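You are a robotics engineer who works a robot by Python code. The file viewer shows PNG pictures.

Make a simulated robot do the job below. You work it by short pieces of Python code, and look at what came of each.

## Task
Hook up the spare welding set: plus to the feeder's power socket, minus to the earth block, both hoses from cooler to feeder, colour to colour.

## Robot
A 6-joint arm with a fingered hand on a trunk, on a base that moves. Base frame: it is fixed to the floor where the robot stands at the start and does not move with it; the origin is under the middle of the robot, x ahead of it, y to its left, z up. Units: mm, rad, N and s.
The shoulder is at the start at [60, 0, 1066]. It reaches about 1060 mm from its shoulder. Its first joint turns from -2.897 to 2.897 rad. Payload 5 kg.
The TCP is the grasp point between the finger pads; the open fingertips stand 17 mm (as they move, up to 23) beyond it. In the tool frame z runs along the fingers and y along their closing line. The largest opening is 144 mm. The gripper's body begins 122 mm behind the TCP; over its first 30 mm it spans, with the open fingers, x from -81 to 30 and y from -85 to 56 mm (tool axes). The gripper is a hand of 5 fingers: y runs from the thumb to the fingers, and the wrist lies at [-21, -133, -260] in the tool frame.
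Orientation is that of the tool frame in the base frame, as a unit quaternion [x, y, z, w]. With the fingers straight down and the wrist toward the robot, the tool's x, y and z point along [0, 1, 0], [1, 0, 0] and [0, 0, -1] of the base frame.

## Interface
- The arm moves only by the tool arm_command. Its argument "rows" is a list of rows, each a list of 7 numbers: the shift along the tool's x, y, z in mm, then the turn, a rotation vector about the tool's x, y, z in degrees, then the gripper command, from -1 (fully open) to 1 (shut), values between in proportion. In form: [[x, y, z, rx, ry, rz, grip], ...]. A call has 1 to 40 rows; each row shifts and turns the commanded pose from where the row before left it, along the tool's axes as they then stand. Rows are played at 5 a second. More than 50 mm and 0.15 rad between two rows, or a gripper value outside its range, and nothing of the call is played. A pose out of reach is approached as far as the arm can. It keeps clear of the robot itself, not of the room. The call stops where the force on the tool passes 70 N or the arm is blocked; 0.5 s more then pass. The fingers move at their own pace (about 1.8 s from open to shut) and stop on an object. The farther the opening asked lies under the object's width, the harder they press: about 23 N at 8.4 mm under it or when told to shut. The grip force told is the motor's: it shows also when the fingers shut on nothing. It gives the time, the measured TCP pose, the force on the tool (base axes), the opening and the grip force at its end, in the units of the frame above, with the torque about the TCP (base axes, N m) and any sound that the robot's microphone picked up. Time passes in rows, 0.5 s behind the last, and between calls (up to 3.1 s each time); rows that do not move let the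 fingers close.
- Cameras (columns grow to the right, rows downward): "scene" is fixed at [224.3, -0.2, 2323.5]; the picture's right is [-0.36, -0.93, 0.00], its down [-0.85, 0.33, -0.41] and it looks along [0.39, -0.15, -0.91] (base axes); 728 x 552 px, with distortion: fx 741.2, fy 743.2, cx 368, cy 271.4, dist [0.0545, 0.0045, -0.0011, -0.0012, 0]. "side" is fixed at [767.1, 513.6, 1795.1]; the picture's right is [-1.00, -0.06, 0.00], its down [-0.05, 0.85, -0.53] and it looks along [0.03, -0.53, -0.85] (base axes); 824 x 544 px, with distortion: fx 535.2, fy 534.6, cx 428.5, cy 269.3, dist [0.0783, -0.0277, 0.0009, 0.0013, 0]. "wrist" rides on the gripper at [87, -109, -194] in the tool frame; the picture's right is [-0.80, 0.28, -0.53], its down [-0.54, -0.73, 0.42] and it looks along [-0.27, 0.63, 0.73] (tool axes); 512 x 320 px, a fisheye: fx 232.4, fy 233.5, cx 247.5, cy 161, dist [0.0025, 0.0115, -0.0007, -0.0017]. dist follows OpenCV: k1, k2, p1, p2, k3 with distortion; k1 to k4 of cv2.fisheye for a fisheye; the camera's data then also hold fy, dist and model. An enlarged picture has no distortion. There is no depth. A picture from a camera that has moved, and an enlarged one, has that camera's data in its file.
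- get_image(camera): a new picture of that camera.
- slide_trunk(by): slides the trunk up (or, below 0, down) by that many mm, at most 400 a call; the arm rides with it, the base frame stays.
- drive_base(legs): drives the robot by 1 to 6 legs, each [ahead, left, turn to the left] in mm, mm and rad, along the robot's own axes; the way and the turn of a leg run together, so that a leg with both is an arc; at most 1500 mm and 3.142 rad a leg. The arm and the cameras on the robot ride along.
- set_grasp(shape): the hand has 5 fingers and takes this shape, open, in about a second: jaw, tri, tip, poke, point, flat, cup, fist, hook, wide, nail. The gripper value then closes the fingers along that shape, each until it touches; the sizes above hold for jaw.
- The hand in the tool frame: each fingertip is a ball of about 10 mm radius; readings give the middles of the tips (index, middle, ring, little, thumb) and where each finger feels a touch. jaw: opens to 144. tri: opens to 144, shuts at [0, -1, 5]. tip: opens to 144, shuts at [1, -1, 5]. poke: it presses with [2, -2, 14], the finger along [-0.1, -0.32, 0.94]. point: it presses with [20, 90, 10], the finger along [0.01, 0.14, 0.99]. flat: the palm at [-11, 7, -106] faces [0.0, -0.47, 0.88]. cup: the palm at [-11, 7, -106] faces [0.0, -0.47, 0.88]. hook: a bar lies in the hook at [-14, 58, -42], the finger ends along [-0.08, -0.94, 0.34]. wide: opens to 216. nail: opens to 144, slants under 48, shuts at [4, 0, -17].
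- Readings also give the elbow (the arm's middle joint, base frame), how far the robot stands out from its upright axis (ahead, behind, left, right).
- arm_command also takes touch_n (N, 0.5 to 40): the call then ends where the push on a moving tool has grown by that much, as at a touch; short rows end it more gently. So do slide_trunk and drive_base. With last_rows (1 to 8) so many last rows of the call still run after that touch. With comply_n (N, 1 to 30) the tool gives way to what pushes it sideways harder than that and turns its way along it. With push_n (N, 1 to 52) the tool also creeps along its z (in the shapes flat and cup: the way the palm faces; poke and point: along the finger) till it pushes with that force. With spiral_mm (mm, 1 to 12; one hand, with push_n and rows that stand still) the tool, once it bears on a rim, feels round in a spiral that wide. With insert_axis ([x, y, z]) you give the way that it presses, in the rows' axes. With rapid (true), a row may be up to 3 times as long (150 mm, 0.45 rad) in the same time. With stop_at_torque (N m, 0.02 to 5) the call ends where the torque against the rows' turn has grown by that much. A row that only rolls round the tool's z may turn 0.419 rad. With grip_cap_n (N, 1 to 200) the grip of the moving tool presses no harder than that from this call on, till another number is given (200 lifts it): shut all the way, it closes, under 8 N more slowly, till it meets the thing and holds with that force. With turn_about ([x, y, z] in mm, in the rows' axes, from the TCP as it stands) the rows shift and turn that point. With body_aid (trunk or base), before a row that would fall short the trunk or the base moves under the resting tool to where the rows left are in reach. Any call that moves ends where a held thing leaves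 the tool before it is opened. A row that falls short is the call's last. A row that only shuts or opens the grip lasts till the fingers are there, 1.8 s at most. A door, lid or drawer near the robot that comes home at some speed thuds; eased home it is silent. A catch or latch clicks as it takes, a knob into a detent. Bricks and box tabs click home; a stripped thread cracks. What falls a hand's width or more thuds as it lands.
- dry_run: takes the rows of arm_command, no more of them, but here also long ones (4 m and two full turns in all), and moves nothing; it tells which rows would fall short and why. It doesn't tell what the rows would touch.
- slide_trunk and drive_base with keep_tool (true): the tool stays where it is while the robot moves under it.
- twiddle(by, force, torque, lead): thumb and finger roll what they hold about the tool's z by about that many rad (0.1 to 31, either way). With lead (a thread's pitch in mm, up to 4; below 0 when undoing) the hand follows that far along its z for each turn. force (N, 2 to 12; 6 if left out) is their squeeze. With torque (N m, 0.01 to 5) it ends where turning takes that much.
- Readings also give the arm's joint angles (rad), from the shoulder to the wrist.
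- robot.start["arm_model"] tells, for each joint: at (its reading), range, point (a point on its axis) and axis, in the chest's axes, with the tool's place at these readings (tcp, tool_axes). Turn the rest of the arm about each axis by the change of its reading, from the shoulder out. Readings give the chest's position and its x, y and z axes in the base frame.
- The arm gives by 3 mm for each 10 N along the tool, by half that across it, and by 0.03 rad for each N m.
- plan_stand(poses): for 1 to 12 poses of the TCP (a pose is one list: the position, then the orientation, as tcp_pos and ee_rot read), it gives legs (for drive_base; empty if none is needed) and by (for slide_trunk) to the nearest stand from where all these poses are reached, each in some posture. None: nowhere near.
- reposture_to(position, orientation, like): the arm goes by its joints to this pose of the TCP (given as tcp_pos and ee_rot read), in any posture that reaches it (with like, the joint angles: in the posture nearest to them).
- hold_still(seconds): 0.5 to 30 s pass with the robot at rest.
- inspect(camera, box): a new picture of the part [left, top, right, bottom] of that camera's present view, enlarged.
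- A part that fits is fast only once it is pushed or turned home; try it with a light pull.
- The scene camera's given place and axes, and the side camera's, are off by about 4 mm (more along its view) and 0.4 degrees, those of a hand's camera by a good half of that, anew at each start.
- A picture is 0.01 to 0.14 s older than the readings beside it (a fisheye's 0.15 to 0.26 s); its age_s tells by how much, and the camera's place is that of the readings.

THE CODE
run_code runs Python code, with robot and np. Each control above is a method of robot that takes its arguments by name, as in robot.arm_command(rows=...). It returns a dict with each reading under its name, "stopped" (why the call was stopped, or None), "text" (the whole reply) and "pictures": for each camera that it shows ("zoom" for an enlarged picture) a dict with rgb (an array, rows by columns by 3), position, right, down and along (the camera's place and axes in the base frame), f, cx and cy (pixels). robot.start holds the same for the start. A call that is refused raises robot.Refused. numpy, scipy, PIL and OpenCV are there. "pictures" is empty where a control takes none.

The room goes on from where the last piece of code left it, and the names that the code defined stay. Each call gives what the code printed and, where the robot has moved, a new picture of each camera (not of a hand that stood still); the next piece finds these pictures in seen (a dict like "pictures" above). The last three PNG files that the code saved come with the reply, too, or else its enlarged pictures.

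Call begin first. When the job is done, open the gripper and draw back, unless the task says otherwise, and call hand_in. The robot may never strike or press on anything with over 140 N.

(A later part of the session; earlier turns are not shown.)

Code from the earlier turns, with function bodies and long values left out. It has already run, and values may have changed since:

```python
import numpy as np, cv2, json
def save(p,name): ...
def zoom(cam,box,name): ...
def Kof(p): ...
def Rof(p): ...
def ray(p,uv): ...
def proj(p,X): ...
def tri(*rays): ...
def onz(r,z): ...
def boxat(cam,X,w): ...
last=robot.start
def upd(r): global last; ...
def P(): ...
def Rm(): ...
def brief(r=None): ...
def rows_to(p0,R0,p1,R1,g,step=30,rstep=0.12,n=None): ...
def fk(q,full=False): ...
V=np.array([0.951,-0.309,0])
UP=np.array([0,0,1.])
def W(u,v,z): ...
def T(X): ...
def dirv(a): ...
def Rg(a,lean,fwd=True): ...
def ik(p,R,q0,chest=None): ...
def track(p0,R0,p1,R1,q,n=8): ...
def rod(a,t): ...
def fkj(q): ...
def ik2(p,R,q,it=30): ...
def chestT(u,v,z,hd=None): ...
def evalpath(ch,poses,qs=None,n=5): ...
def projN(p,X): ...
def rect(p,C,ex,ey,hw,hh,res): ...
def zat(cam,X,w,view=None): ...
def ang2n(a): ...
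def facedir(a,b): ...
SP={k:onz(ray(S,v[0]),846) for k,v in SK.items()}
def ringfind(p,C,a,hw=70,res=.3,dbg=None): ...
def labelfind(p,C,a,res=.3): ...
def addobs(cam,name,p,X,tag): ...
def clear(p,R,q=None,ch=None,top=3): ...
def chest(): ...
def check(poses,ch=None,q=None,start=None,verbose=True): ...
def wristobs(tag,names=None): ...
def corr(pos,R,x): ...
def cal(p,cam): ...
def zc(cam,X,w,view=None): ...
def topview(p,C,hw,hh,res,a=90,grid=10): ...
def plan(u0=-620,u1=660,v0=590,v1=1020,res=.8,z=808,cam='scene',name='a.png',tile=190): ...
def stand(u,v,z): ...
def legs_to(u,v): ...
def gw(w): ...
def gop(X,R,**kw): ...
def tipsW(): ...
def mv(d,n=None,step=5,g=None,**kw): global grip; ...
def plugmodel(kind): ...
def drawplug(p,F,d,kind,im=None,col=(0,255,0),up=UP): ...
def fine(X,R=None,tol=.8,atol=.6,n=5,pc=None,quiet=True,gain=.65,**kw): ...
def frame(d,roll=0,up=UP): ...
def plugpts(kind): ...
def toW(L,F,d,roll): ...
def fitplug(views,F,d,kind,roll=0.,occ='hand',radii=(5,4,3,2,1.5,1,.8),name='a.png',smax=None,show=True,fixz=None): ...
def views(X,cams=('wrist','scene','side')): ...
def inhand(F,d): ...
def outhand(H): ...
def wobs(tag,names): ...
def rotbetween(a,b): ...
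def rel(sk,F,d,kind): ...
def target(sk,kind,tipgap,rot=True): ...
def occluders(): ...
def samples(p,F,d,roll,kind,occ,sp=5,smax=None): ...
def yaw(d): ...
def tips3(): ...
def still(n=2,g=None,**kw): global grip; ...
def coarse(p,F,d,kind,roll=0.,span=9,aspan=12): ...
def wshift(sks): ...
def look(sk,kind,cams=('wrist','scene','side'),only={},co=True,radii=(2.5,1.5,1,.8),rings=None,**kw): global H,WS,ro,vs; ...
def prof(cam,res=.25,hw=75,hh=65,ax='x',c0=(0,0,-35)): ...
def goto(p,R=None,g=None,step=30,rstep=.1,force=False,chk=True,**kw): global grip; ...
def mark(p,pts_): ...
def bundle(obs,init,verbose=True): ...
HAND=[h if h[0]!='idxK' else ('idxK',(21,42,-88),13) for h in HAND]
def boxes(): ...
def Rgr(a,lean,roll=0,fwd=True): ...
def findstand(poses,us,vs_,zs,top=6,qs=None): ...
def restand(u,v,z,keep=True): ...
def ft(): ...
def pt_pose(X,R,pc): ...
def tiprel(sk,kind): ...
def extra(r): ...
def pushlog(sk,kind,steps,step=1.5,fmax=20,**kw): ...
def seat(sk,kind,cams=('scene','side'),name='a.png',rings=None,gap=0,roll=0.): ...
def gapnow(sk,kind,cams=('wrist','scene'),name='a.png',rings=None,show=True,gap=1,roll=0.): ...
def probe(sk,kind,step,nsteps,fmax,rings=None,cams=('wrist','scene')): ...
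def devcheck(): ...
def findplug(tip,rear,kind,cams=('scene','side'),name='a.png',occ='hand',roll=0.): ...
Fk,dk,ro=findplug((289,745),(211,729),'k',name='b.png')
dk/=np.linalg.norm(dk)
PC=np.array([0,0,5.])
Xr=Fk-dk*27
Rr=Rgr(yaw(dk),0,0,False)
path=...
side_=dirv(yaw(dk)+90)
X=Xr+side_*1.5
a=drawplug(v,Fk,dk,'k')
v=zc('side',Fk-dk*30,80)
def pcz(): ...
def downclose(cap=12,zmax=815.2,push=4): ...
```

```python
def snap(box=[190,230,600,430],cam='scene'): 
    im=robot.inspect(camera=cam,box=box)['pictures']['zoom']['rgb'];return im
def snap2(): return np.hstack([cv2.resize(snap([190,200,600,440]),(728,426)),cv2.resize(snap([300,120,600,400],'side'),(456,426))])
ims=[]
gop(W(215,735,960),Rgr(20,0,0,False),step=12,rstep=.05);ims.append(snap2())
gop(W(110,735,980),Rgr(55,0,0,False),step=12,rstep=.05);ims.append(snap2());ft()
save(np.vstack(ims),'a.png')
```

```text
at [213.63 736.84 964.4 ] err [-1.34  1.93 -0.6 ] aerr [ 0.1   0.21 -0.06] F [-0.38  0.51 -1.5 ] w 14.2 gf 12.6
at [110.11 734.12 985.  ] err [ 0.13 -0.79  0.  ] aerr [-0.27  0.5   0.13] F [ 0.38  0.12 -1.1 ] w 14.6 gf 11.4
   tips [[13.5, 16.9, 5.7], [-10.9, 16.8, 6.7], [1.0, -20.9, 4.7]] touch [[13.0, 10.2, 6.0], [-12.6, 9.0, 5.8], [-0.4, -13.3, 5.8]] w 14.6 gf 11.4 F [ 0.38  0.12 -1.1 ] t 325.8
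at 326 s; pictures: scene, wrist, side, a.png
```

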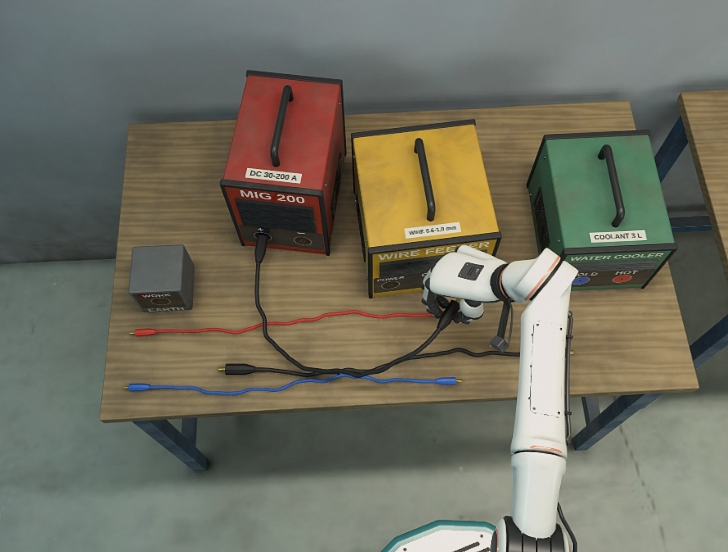

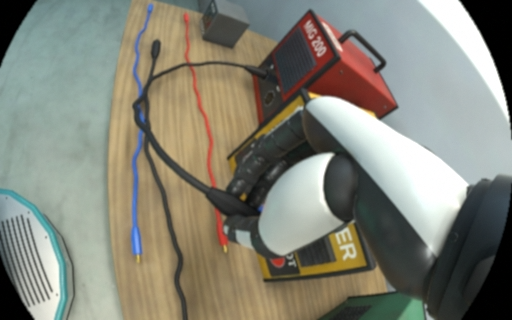

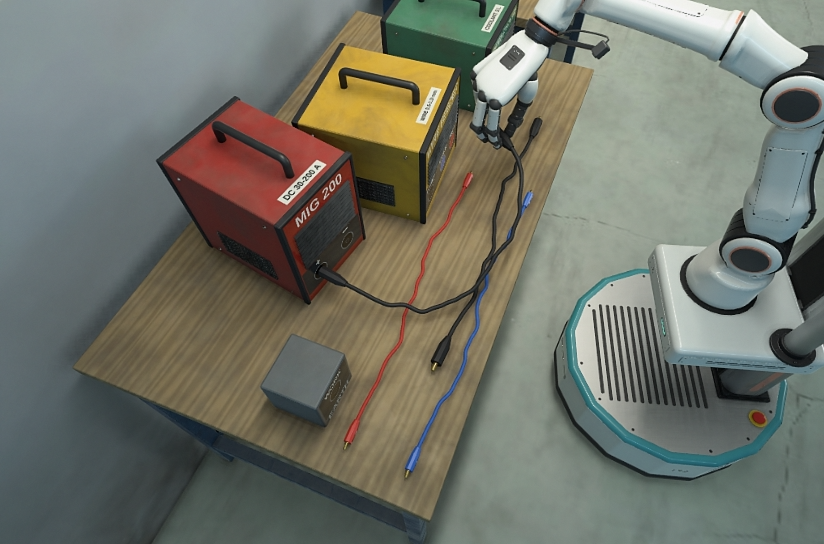

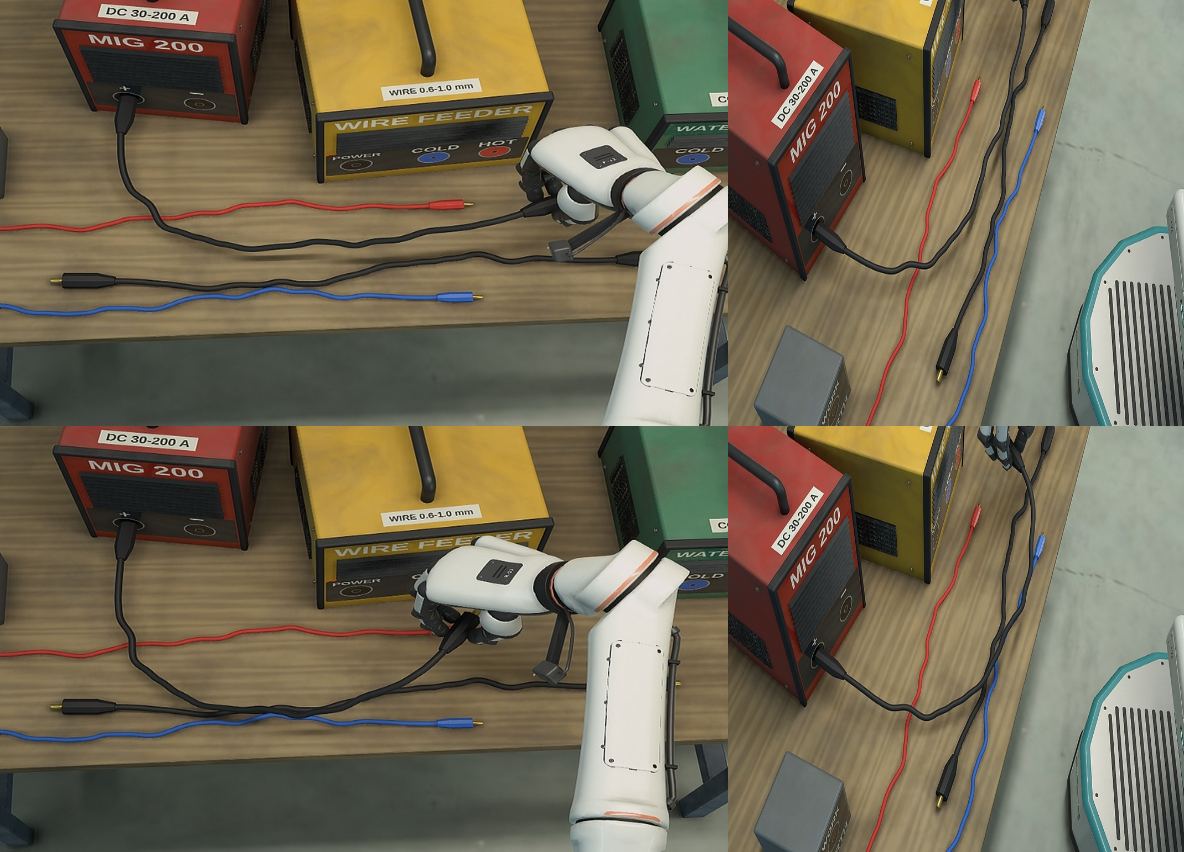

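```python
gop(W(10,738,960),Rgr(85,0,0,False),step=12,rstep=.05);ims=[snap2()]
gop(W(-50,748,900),Rgr(100,0,0,False),step=10,rstep=.05)
gop(W(-55,750,835),Rgr(100,0,0,False),step=8,rstep=.05);ims.append(snap2());ft()
save(np.vstack(ims),'a.png')
```

```text
at [ 11.45 737.18 964.9 ] err [ 1.45 -0.74 -0.1 ] aerr [ 0.03 -0.23  0.27] F [ 0.03  0.22 -1.  ] w 13.9 gf 11.9
at [-50.65 747.07 904.8 ] err [-0.65 -0.84 -0.2 ] aerr [-0.03 -0.36  0.09] F [ 0.22 -0.35 -1.3 ] w 13.8 gf 12.1
at [-54.73 750.58 838.8 ] err [ 0.26  0.67 -1.2 ] aerr [-0.17  0.19 -0.26] F [ 0.06  0.13 -1.2 ] w 14.2 gf 12.5
   tips [[13.5, 16.9, 5.7], [-10.9, 16.8, 6.7], [-0.1, -20.2, 4.4]] touch [[12.8, 9.7, 5.8], [-12.2, 9.2, 5.2], [0.6, -13.5, 5.1]] w 14.2 gf 12.5 F [ 0.06  0.13 -1.2 ] t 333.4
at 333 s; pictures: scene, wrist, side, a.png
```

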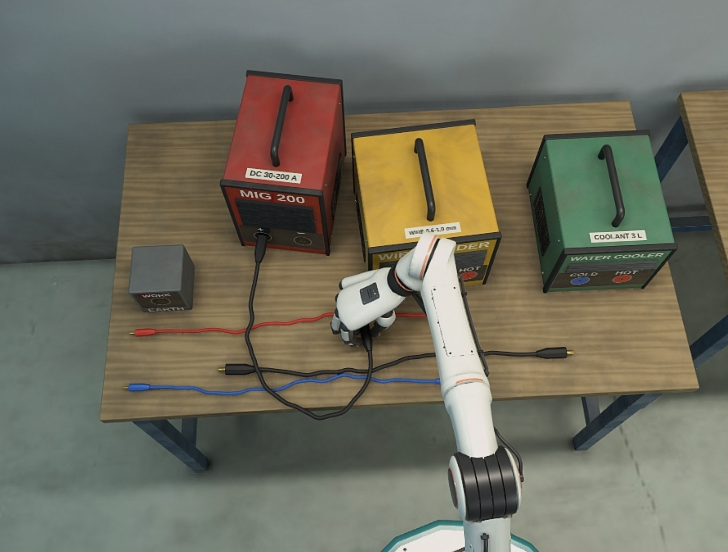

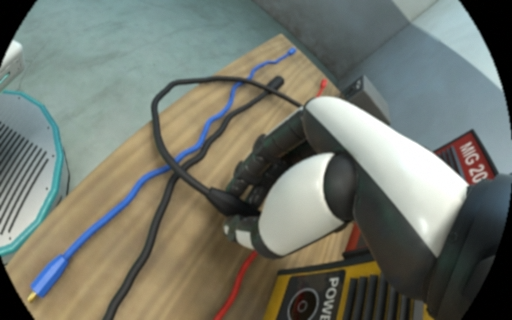

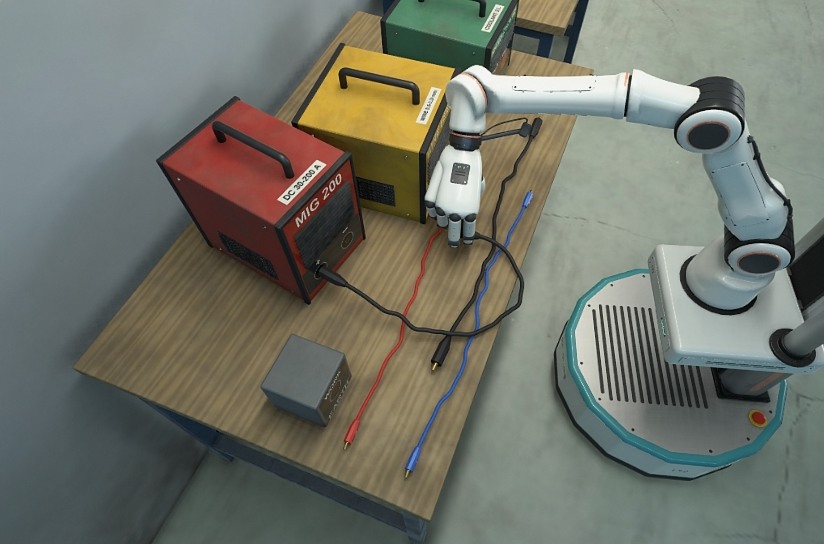

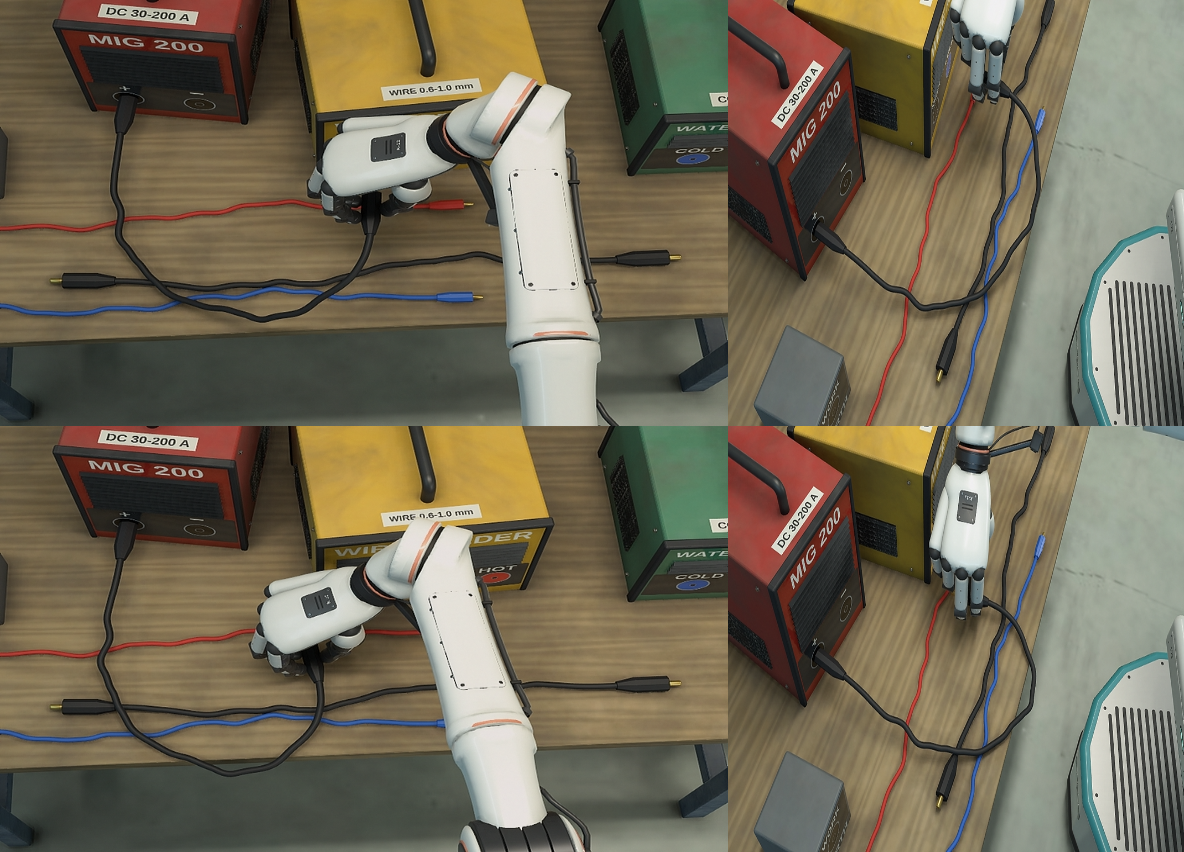

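```python
def putdown(wopen=34):
    r=mv(-UP*(pcz()-809),step=2,touch_n=2);ft()
    w0=last['gripper_width'];ims=[]
    for w in (w0+4,w0+10,wopen):
        still(3,gw(w));ims.append(zc('wrist',P()+Rm()@PC,130)['rgb'])
    ft();return ims
ims=putdown(44)
mv(UP*60,step=6)
ims.append(zc('wrist',P()+Rm()@PC-UP*60,130)['rgb'])
save(np.hstack([cv2.resize(i,(400,400)) for i in ims]),'a.png')
gop(W(60,700,960),Rgr(60,0,0,False))
plan(-400,300,540,1000,res=.6,name='b.png')
```

```text
at [-54.08 749.53 819.3 ] F [-0.69  0.2   0.8 ] w 14.2 gf 12.2 stop stopped in row 13: the force on the tool changed by as much as was asked; the commanded pose now lies on the row's line, as far along as the tool got
   tips [[13.5, 16.9, 5.7], [-10.9, 16.8, 6.7], [-0.1, -20.2, 4.4]] touch [[12.9, 9.3, 5.8], [-12.2, 9.1, 6.2], [-0.5, -13.1, 4.5]] w 14.2 gf 12.2 F [-0.69  0.2   0.8 ] t 336.6
   tips [[13.1, 32.6, 5.8], [-12.5, 32.9, 5.8], [0.0, -34.9, 4.2]] touch [[-3.2, -24.0, 4.1]] w 45.7 gf 0.0 F [ 0.13 -0.06  0.2 ] t 340.3
at [-54.64 750.29 878.9 ] F [ 0.1   0.03 -0.1 ] w 44.1 gf 0.1 stop None
at [ 62.04 700.21 964.3 ] err [ 2.05  0.29 -0.7 ] aerr [0.02 0.23 0.1 ] F [0.73 0.34 0.5 ] w 44.0 gf 0.0
at 345 s; pictures: scene, wrist, side, a.png, b.png
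```

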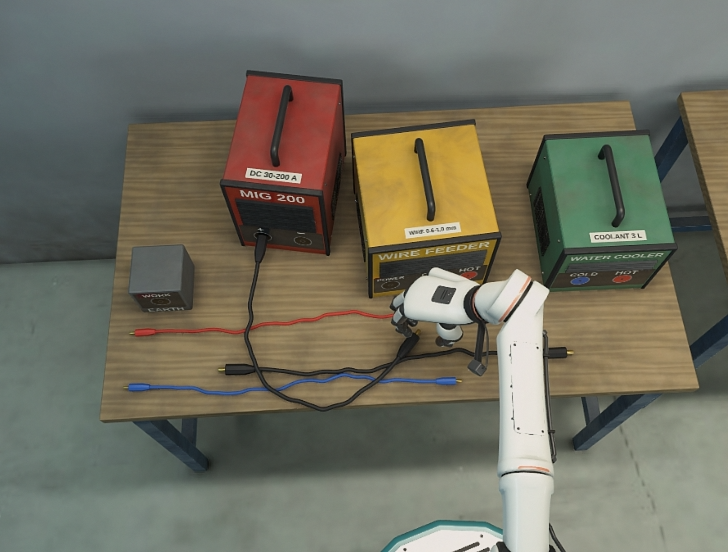

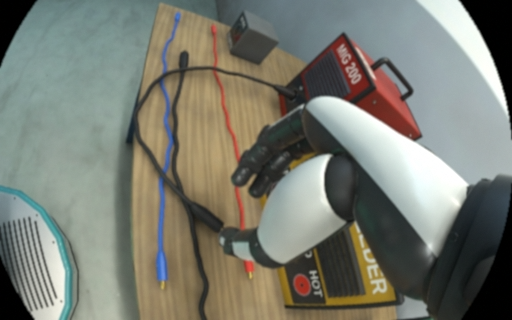

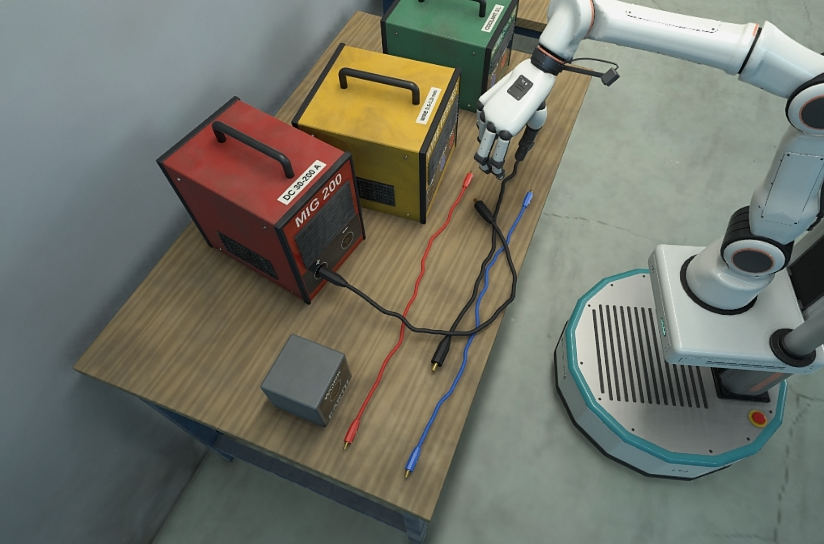

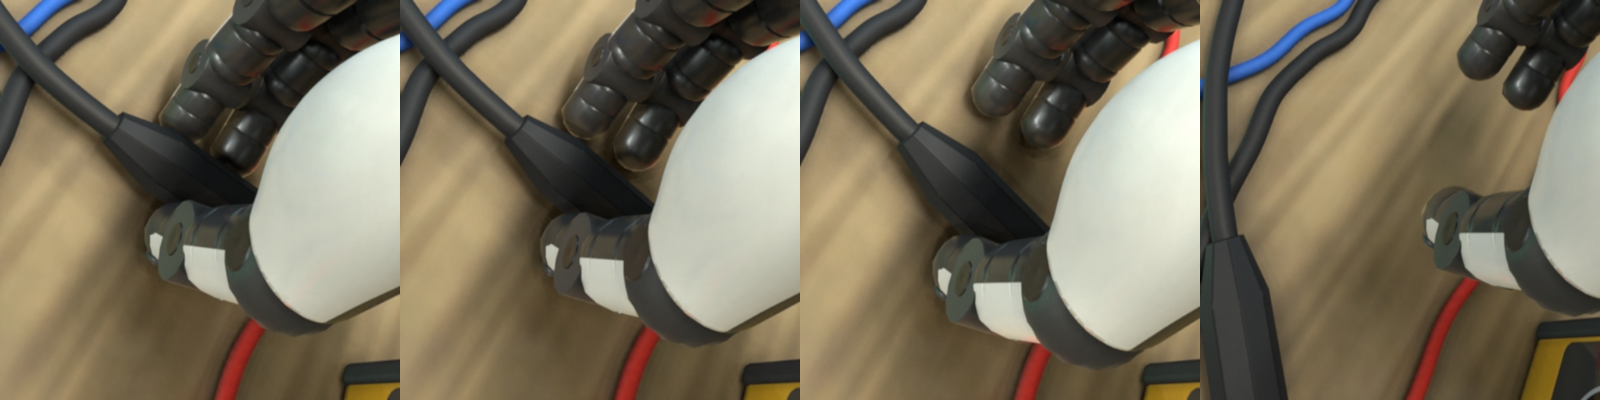

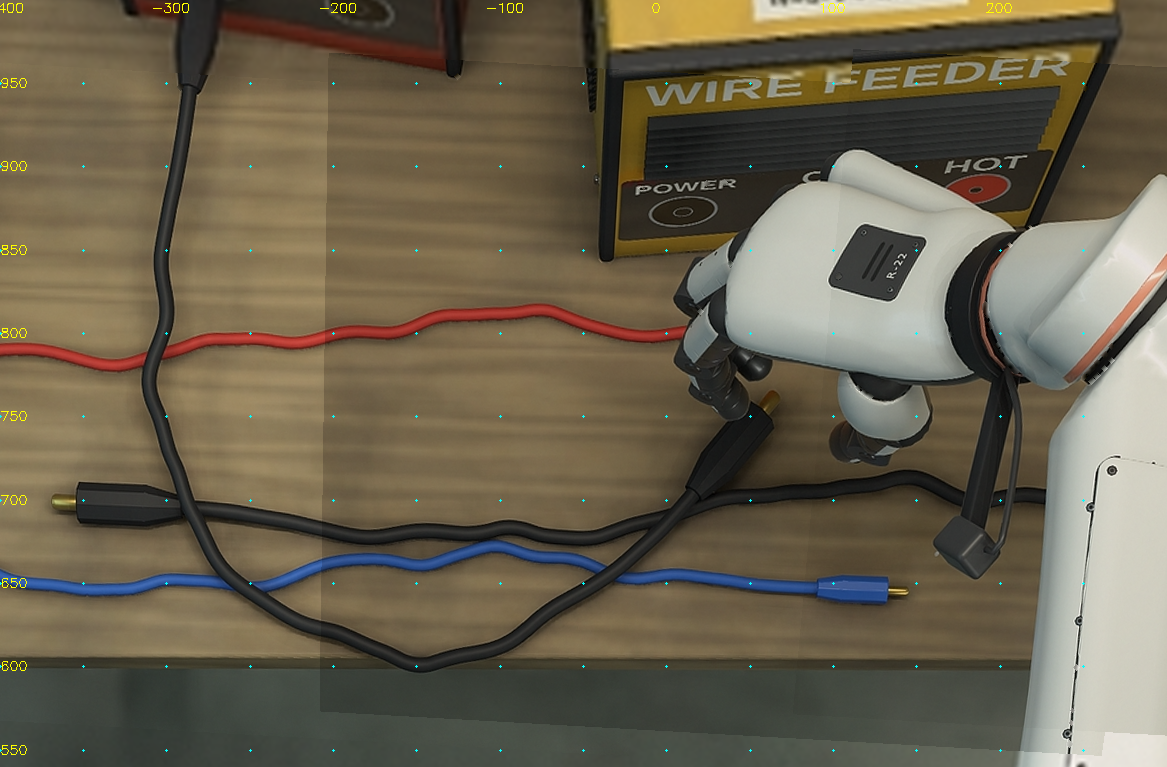

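```python
gop(W(200,680,990),Rgr(20,0,0,False))
HAND=[h if h[0]!='cam' else ('cam',(91,-119,-206),23) for h in HAND]
HAND=[h if h[0]!='wr2' else ('wr2',(-21,-133,-260),50) for h in HAND]
Fk,dk,ro=findplug((66,764),(16,704),'k',cams=('scene','side','wrist'),name='b.png')
for lean in (0,5,10):
    for r_ in (0,-5,-10):
        R=Rgr(yaw(dk),lean,r_);X=Fk-dk*36;print(lean,r_,clear(X-R@PC,R,top=2))
```

```text
at [198.86 678.42 995.3 ] err [-1.11 -1.5   0.3 ] aerr [-0.1  -0.21  0.11] F [-0.32 -0.31 -0.8 ] w 44.0 gf 0.0
fit F [ 54.9  749.61 812.41] yaw 50.7 pitch -1.6 roll 17.3 good 0.98
0 0 [(-33, 'cam', 'feed'), (-11, 'cam', 'feedg')]
0 -5 [(-23, 'cam', 'feed'), (-23, 'cam', 'feedg')]
0 -10 [(-14, 'cam', 'feedg'), (-11, 'cam', 'feed')]
5 0 [(-25, 'cam', 'feed'), (-25, 'cam', 'feedg')]
5 -5 [(-15, 'cam', 'feedg'), (-11, 'cam', 'feed')]
5 -10 [(0, 'cam', 'feedg'), (5, 'cam', 'feed')]
10 0 [(-17, 'cam', 'feedg'), (-12, 'cam', 'feed')]
10 -5 [(-1, 'cam', 'feedg'), (4, 'cam', 'feed')]
10 -10 [(15, 'cam', 'feedg'), (20, 'cam', 'feed')]
at 347 s; pictures: scene, wrist, side, b.png
```

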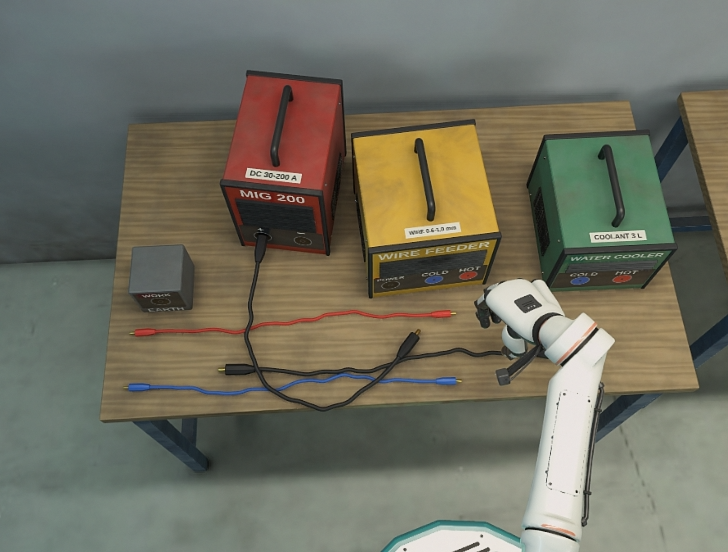

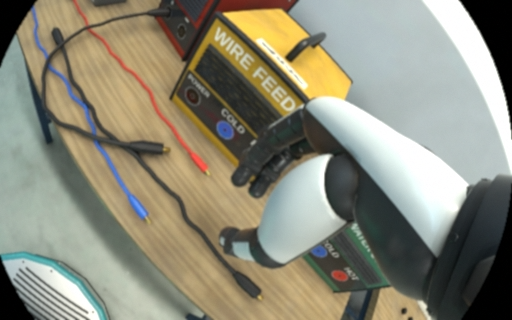

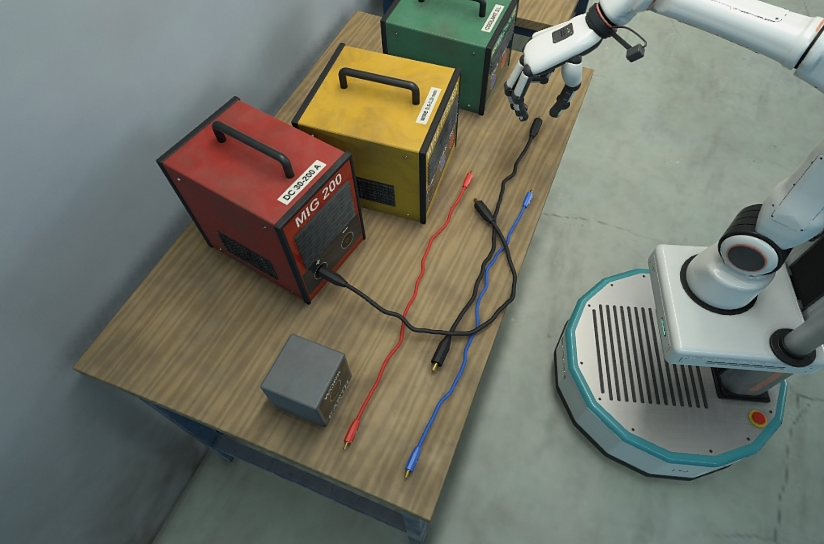

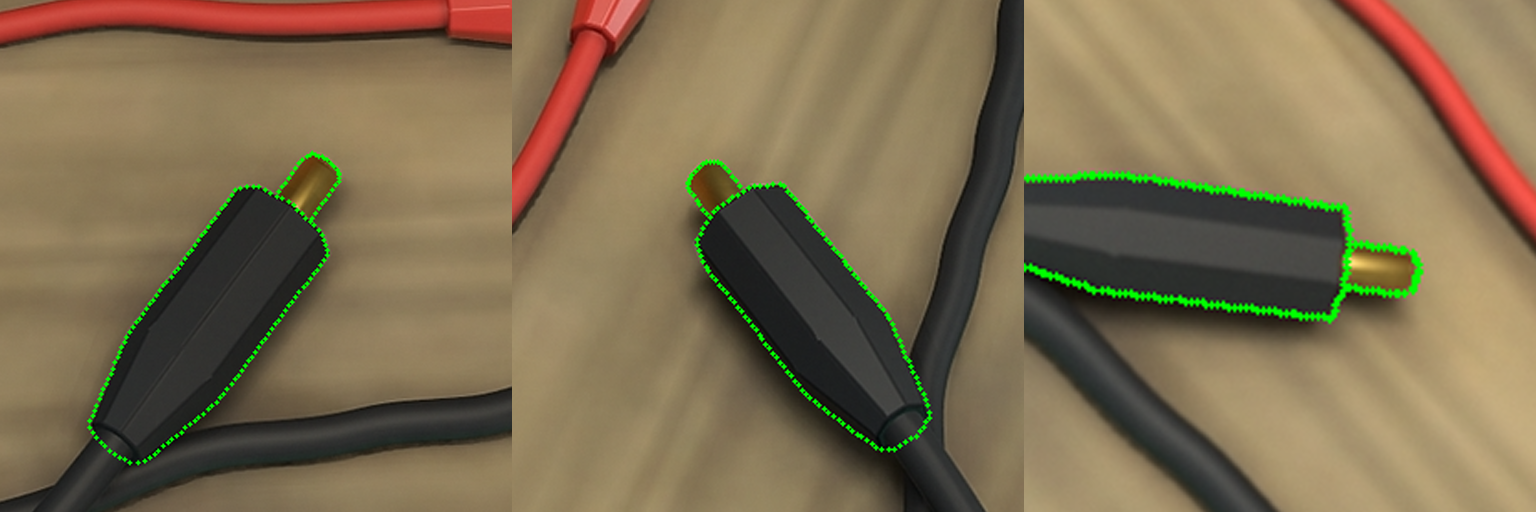

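```python
def Pp(X,R): return (np.array(X)-R@PC,R)
pathA=[Pp(W(210,665,900),Rgr(5,3,2)),Pp(W(210,665,813),Rgr(5,3,2)),Pp(W(180,665,950),Rgr(20,3,2)),Pp(W(50,690,950),Rgr(70,10,2)),Pp(SP['power']-dirv(94.3)*100,Rgr(94,33,2)),Pp(SP['power']-dirv(94.3)*39,Rgr(92,3,2))]
for p,R in pathA: print(clear(p,R))
res=findstand(pathA[::-1],range(-400,301,100),(100,170,240),(850,950,1050,1150),qs=[.2,.4,0,1.5,-1.2,1.7,1.6])
```

```text
[(75, 'wr', 'feedg'), (80, 'wr', 'feed'), (83, 'wr2', 'feedh')]
[(15, 'wr2', 'feedg'), (20, 'wr2', 'feed'), (45, 'thM', 'table')]
[(113, 'cam', 'feedg'), (115, 'wr2', 'feedh'), (116, 'cam', 'feed')]
[(125, 'cam', 'feedg'), (127, 'cam', 'feed'), (167, 'cam', 'feedh')]
[(73, 'litP', 'table'), (102, 'idxP', 'feedg'), (108, 'idxP', 'feed')]
[(6, 'thB', 'feedg'), (11, 'thB', 'feed'), (42, 'cam', 'migg')]
at 347 s; pictures: none, as the robot has not moved
```

```python
Rc=chest()[1]
for u in (-400,-200,0,200):
    for v in (150,250):
        for z in (950,1050,1170):
            s,m,e,o=evalpath((W(u,v,z),Rc),pathA[::-1][1:5],n=4,qs=[.2,.4,0,1.5,-1.2,1.7,1.6]);print(u,v,z,'s %.2f m %.2f e %.0f'%(s,m,e),o[0],o[-1])
```

```text
-400 150 950 s 0.05 m 0.34 e 98 [ 0.99  0.26  0.    1.96 -1.21  0.2   2.04] [ 1.08  1.21  0.    0.38 -1.2   2.26  1.54]
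-400 150 1050 s 0.05 m -0.21 e 74 [ 0.99  0.44  0.    2.   -2.4   0.25  3.21] [ 1.08  1.55  0.   -0.03 -1.4   2.48  1.33]
-400 150 1170 s 0.01 m -0.58 e 75 [ 0.99  0.71  0.    1.97 -2.86  0.48  3.58] [ 1.08  1.38  0.    0.57 -1.03  1.92  1.86]
-400 250 950 s 0.02 m 0.26 e 18 [ 1.14  0.08  0.    2.19 -1.36  0.05  2.17] [ 1.17  1.26  0.    0.29 -1.56  2.48  1.14]
-400 250 1050 s 0.06 m -0.74 e 0 [ 1.14  0.29  0.    2.24 -3.05  0.29  3.74] [ 1.17  1.32  0.    0.41 -1.37  2.22  1.4 ]
-400 250 1170 s 0.00 m -0.75 e 2 [ 1.14  0.6   0.    2.2  -3.22  0.61  3.75] [ 1.17  1.55  0.    0.27 -1.28  2.09  1.53]
-200 150 950 s 0.17 m 0.32 e 0 [ 0.58  0.03  0.    2.25 -1.51  0.54  2.44] [ 0.87  0.9   0.    0.93 -1.3   2.31  1.65]
-200 150 1050 s 0.18 m -0.02 e 0 [ 0.58  0.25  0.    2.3  -2.04  0.56  3.02] [ 0.87  1.    0.    1.   -1.13  2.06  1.88]
-200 150 1170 s 0.20 m -0.45 e 0 [ 0.58  0.58  0.    2.26 -2.49  0.74  3.45] [ 0.87  1.19  0.    0.96 -1.02  1.87  2.04]
-200 250 950 s 0.15 m 0.05 e 0 [ 0.67 -0.24  0.    2.52 -1.52  0.46  2.43] [ 0.96  0.63  0.    1.39 -1.13  1.99  1.86]
-200 250 1050 s 0.16 m -0.21 e 0 [ 0.67  0.04  0.    2.58 -2.28  0.55  3.21] [ 0.96  0.75  0.    1.44 -1.02  1.77  2.05]
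-200 250 1170 s 0.21 m -0.61 e 0 [ 0.67  0.47  0.    2.53 -2.77  0.87  3.61] [ 0.96  0.96  0.    1.41 -0.95  1.56  2.22]
0 150 950 s 0.22 m 0.31 e 0 [ 0.05  0.02  0.    2.26 -1.44  0.99  2.5 ] [ 0.6   0.62  0.    1.4  -1.04  2.17  2.06]
0 150 1050 s 0.29 m 0.12 e 0 [ 0.05  0.24  0.    2.31 -1.66  0.91  2.89] [ 0.6   0.75  0.    1.45 -0.89  1.91  2.25]
0 150 1170 s 0.28 m -0.30 e 0 [ 0.05  0.57  0.    2.27 -1.96  0.91  3.3 ] [ 0.6   0.96  0.    1.42 -0.79  1.68  2.41]
0 250 950 s 0.32 m 0.04 e 0 [-0.04 -0.25  0.    2.53 -1.43  1.07  2.51] [ 0.65  0.37  0.    1.78 -0.95  1.96  2.17]
0 250 1050 s 0.29 m -0.02 e 0 [-0.04  0.03  0.    2.59 -1.68  0.95  2.98] [ 0.65  0.53  0.    1.83 -0.82  1.69  2.36]
0 250 1170 s 0.27 m -0.51 e 0 [-0.04  0.47  0.    2.54 -2.05  0.97  3.51] [ 0.65  0.77  0.    1.8  -0.74  1.43  2.53]
200 150 950 s 0.16 m 0.17 e 0 [-0.37  0.25  0.    1.97 -1.37  1.38  2.5 ] [ 0.27  0.55  0.    1.52 -0.85  2.19  2.35]
200 150 1050 s 0.29 m 0.24 e 0 [-0.37  0.43  0.    2.02 -1.41  1.23  2.76] [ 0.27  0.68  0.    1.57 -0.69  1.91  2.52]
200 150 1170 s 0.33 m -0.05 e 0 [-0.37  0.7   0.    1.98 -1.51  1.11  3.06] [ 0.27  0.9   0.    1.54 -0.58  1.66  2.65]
200 250 950 s 0.27 m 0.36 e 0 [-0.52  0.07  0.    2.2  -1.35  1.46  2.59] [ 0.26  0.29  0.    1.89 -0.73  2.    2.47]
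200 250 1050 s 0.37 m 0.12 e 0 [-0.52  0.28  0.    2.25 -1.37  1.28  2.89] [ 0.26  0.46  0.    1.94 -0.59  1.7   2.63]
200 250 1170 s 0.36 m -0.22 e 0 [-0.52  0.6   0.    2.21 -1.47  1.12  3.23] [ 0.26  0.72  0.    1.91 -0.48  1.41  2.76]
at 347 s; pictures: none, as the robot has not moved
```

```python
dk[2]=0;dk/=np.linalg.norm(dk)
Xr=Fk-dk*23;Rr=Rgr(yaw(dk),0,0,False)
gop(Xr+UP*70,Rr,g=gw(32))
X=Xr+dirv(yaw(dk)+90)*1;X[2]=834;fine(X,Rr,tol=.8)
if downclose():
    mv(UP*20,step=4);ft()
save(np.hstack([zc('wrist',P()+Rm()@PC,110)['rgb'],zc('side',P()+Rm()@PC,80)['rgb'][:512]]),'a.png')
```

```text
at [ 38.26 732.64 889.6 ] err [-2.08  0.83  2.19] aerr [ 0.25  0.07 -0.2 ] F [ 0.3  -2.22 -0.3 ] w 31.5 gf 0.1
fine: err [0.67 0.22 0.1 ] aerr [ 0.15  0.2  -0.2 ] F [-0.44  0.07 -0.1 ] n 3
at [ 39.58 732.12 822.2 ] F [0.64 0.63 0.7 ] w 31.5 gf 0.1 stop stopped in row 11: the force on the tool changed by as much as was asked; the commanded pose now lies on the row's line, as far along as the tool got
[[11.8, 738.9, 816.7], [27.5, 757.8, 817.9], [60.0, 714.8, 818.1]]
   tips [[12.4, 25.7, 5.6], [-12.2, 25.6, 4.4], [0.4, -26.8, 4.0]] touch [] w 31.5 gf 0.1 F [0.64 0.63 0.7 ] t 355.5
pinch z 816.4
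NOT DEEP
at 357 s; pictures: scene, wrist, side, a.png
```

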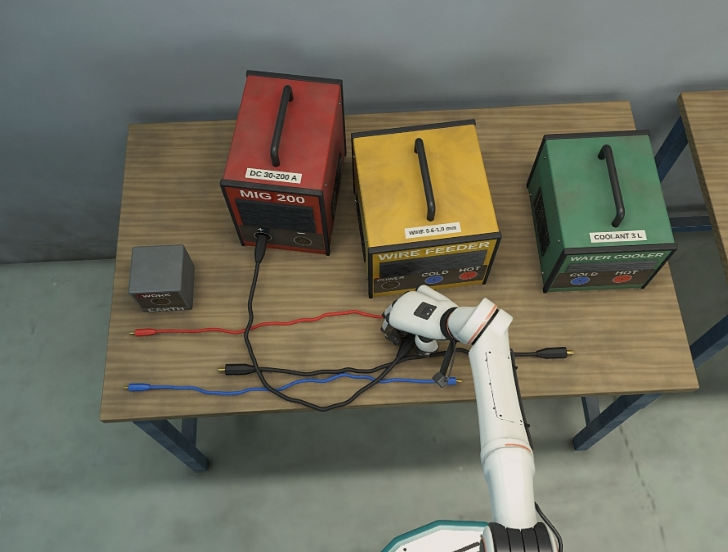

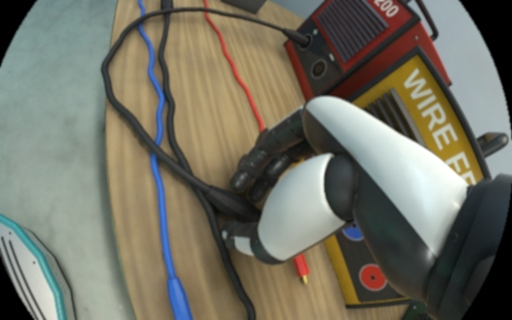

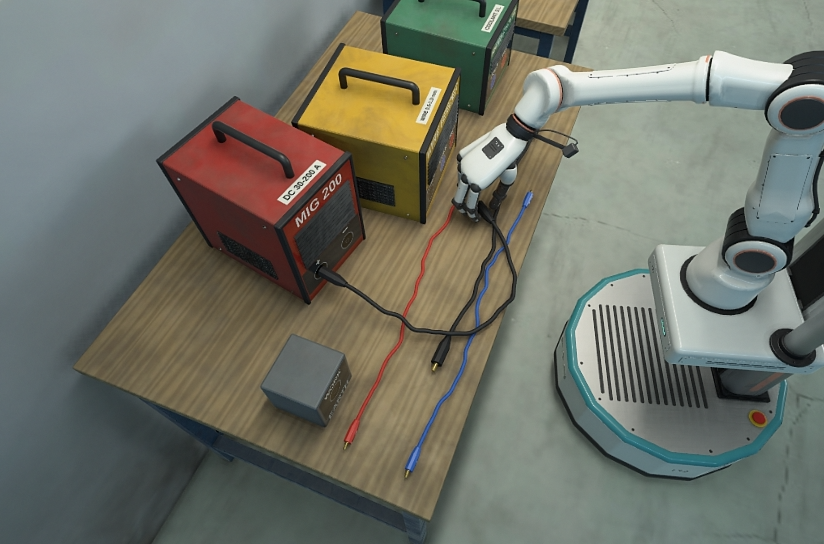

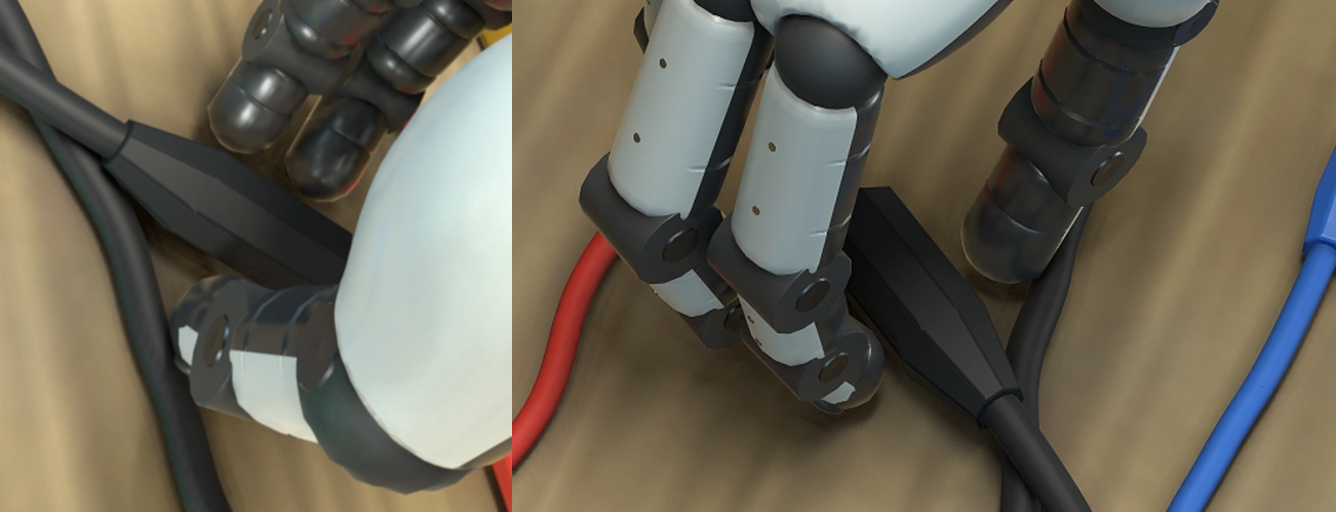

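```python
mv(UP*5,step=3,g=gw(26));still(2)
X=Xr+V*5;X[2]=821;fine(X,Rr,tol=.8,n=3)
if downclose():
    mv(UP*20,step=4);ft()
save(np.hstack([zc('wrist',P()+Rm()@PC,110)['rgb'],zc('side',P()+Rm()@PC,80)['rgb'][:512]]),'a.png')
```

```text
at [ 39.93 732.34 823.9 ] F [ 0.24 -1.08 -0.7 ] w 27.1 gf 0.0 stop None
fine: err [-0.2  -0.29 -0.2 ] aerr [ 0.04  0.23 -0.35] F [-0.03 -0.22  0.4 ] n 2
at [ 40.51 737.37 817.7 ] F [ 0.92 -0.23  0.8 ] w 23.2 gf 0.1 stop stopped in row 7: the force on the tool changed by as much as was asked; the commanded pose now lies on the row's line, as far along as the tool got
[[15.2, 742.0, 811.7], [32.0, 761.9, 811.5], [58.5, 722.2, 812.7]]
   tips [[12.6, 22.4, 6.1], [-13.5, 22.2, 6.3], [0.2, -23.5, 4.9]] touch [[3.8, -26.1, 17.0]] w 23.2 gf 0.1 F [ 0.92 -0.23  0.8 ] t 361.0
pinch z 813.4
[[19.0, 737.6, 812.1], [35.0, 757.5, 811.5], [58.5, 721.9, 812.7]] None
   tips [[12.8, 18.4, 4.9], [-12.7, 18.6, 5.5], [-0.1, -22.1, 4.3]] touch [[11.6, 10.2, 3.3], [-12.9, 11.3, 4.8], [1.2, -17.4, 10.2]] w 17.8 gf 11.8 F [ 0.37 -1.46  2.9 ] t 363.8
at [ 39.77 736.71 836.9 ] F [0.51 0.69 0.2 ] w 17.7 gf 12.4 stop None
   tips [[12.8, 18.4, 4.9], [-12.7, 18.6, 5.5], [0.3, -21.5, 4.6]] touch [[11.9, 9.4, 2.9], [-12.8, 11.1, 3.5], [-0.3, -13.3, 6.3]] w 17.7 gf 12.4 F [0.51 0.69 0.2 ] t 365.2
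at 365 s; pictures: scene, wrist, side, a.png
```

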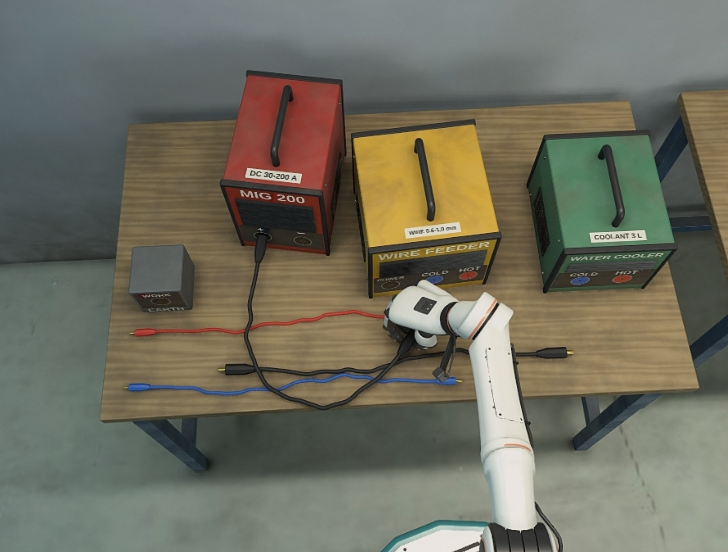

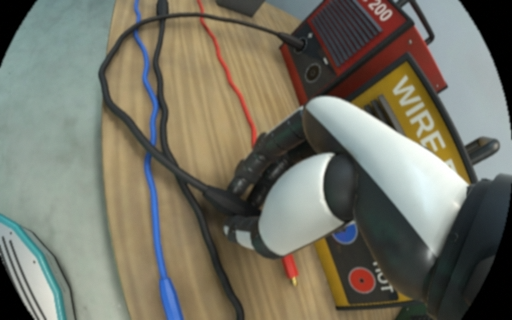

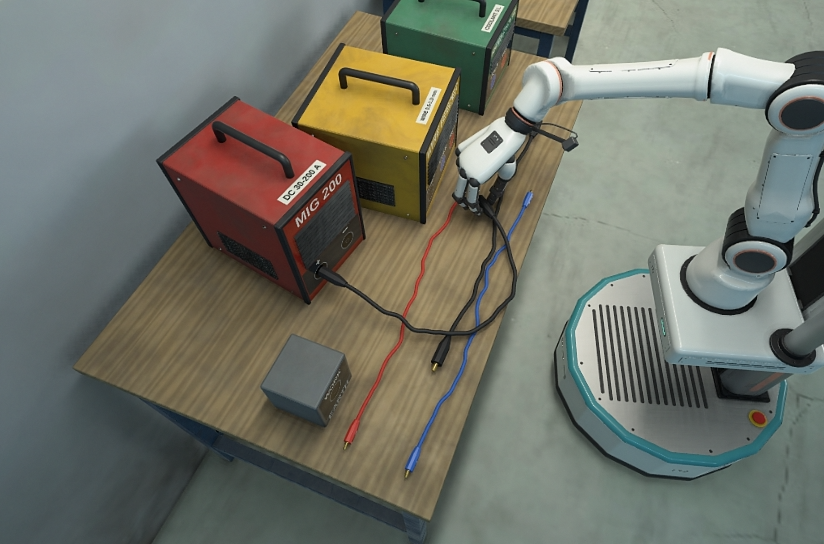

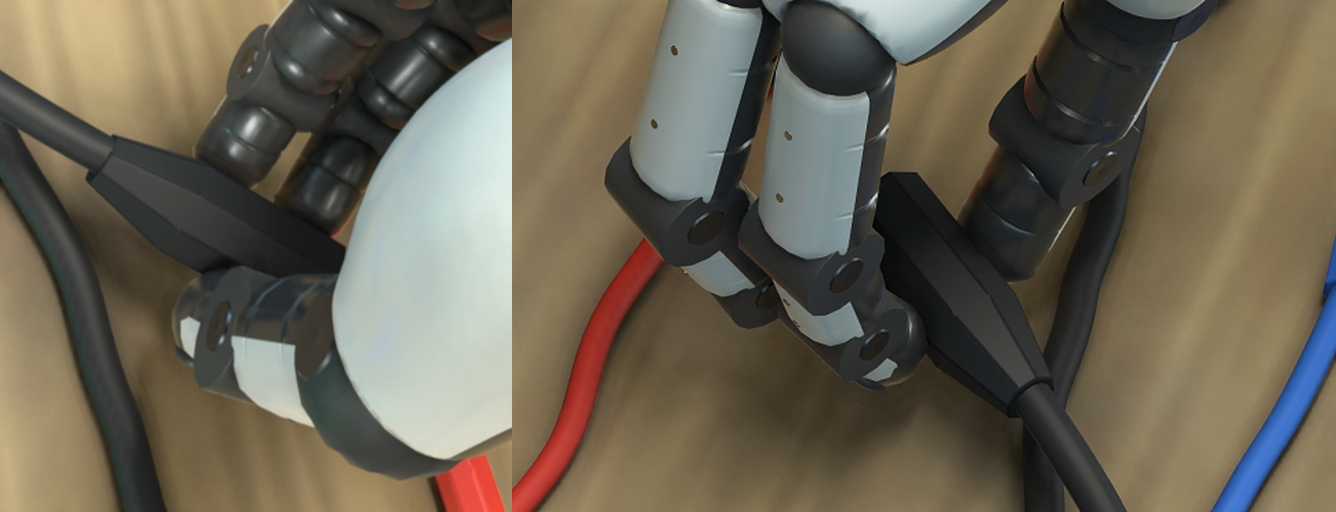

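```python
gop(W(70,725,900),Rgr(45,0,0,False),step=10,rstep=.05)
gop(W(200,675,890),Rgr(5,0,0,False),step=10,rstep=.05)
gop(W(228,658,835),Rgr(-2,0,0,False),step=8,rstep=.05);ft()
save(snap2(),'a.png')
```

```text
at [ 73.04 724.6  903.8 ] err [ 3.05 -0.32 -1.2 ] aerr [ 0.11 -0.03 -0.09] F [-0.89 -0.82 -0.6 ] w 17.7 gf 11.7
at [197.65 676.35 895.1 ] err [-2.33  1.42  0.1 ] aerr [ 0.19  0.29 -0.24] F [ 0.69 -0.51 -1.4 ] w 17.7 gf 12.3
at [228.56 657.9  840.3 ] err [ 0.59 -0.03  0.3 ] aerr [-0.07 -0.09  0.21] F [-0.07 -0.44  0.6 ] w 17.7 gf 11.9
   tips [[12.8, 18.4, 4.9], [-12.7, 18.6, 5.5], [0.3, -20.9, 4.2]] touch [[11.8, 9.7, 4.1], [-12.2, 10.7, 3.2], [0.1, -13.6, 6.3]] w 17.7 gf 11.9 F [-0.07 -0.44  0.6 ] t 373.2
at 373 s; pictures: scene, wrist, side, a.png
```

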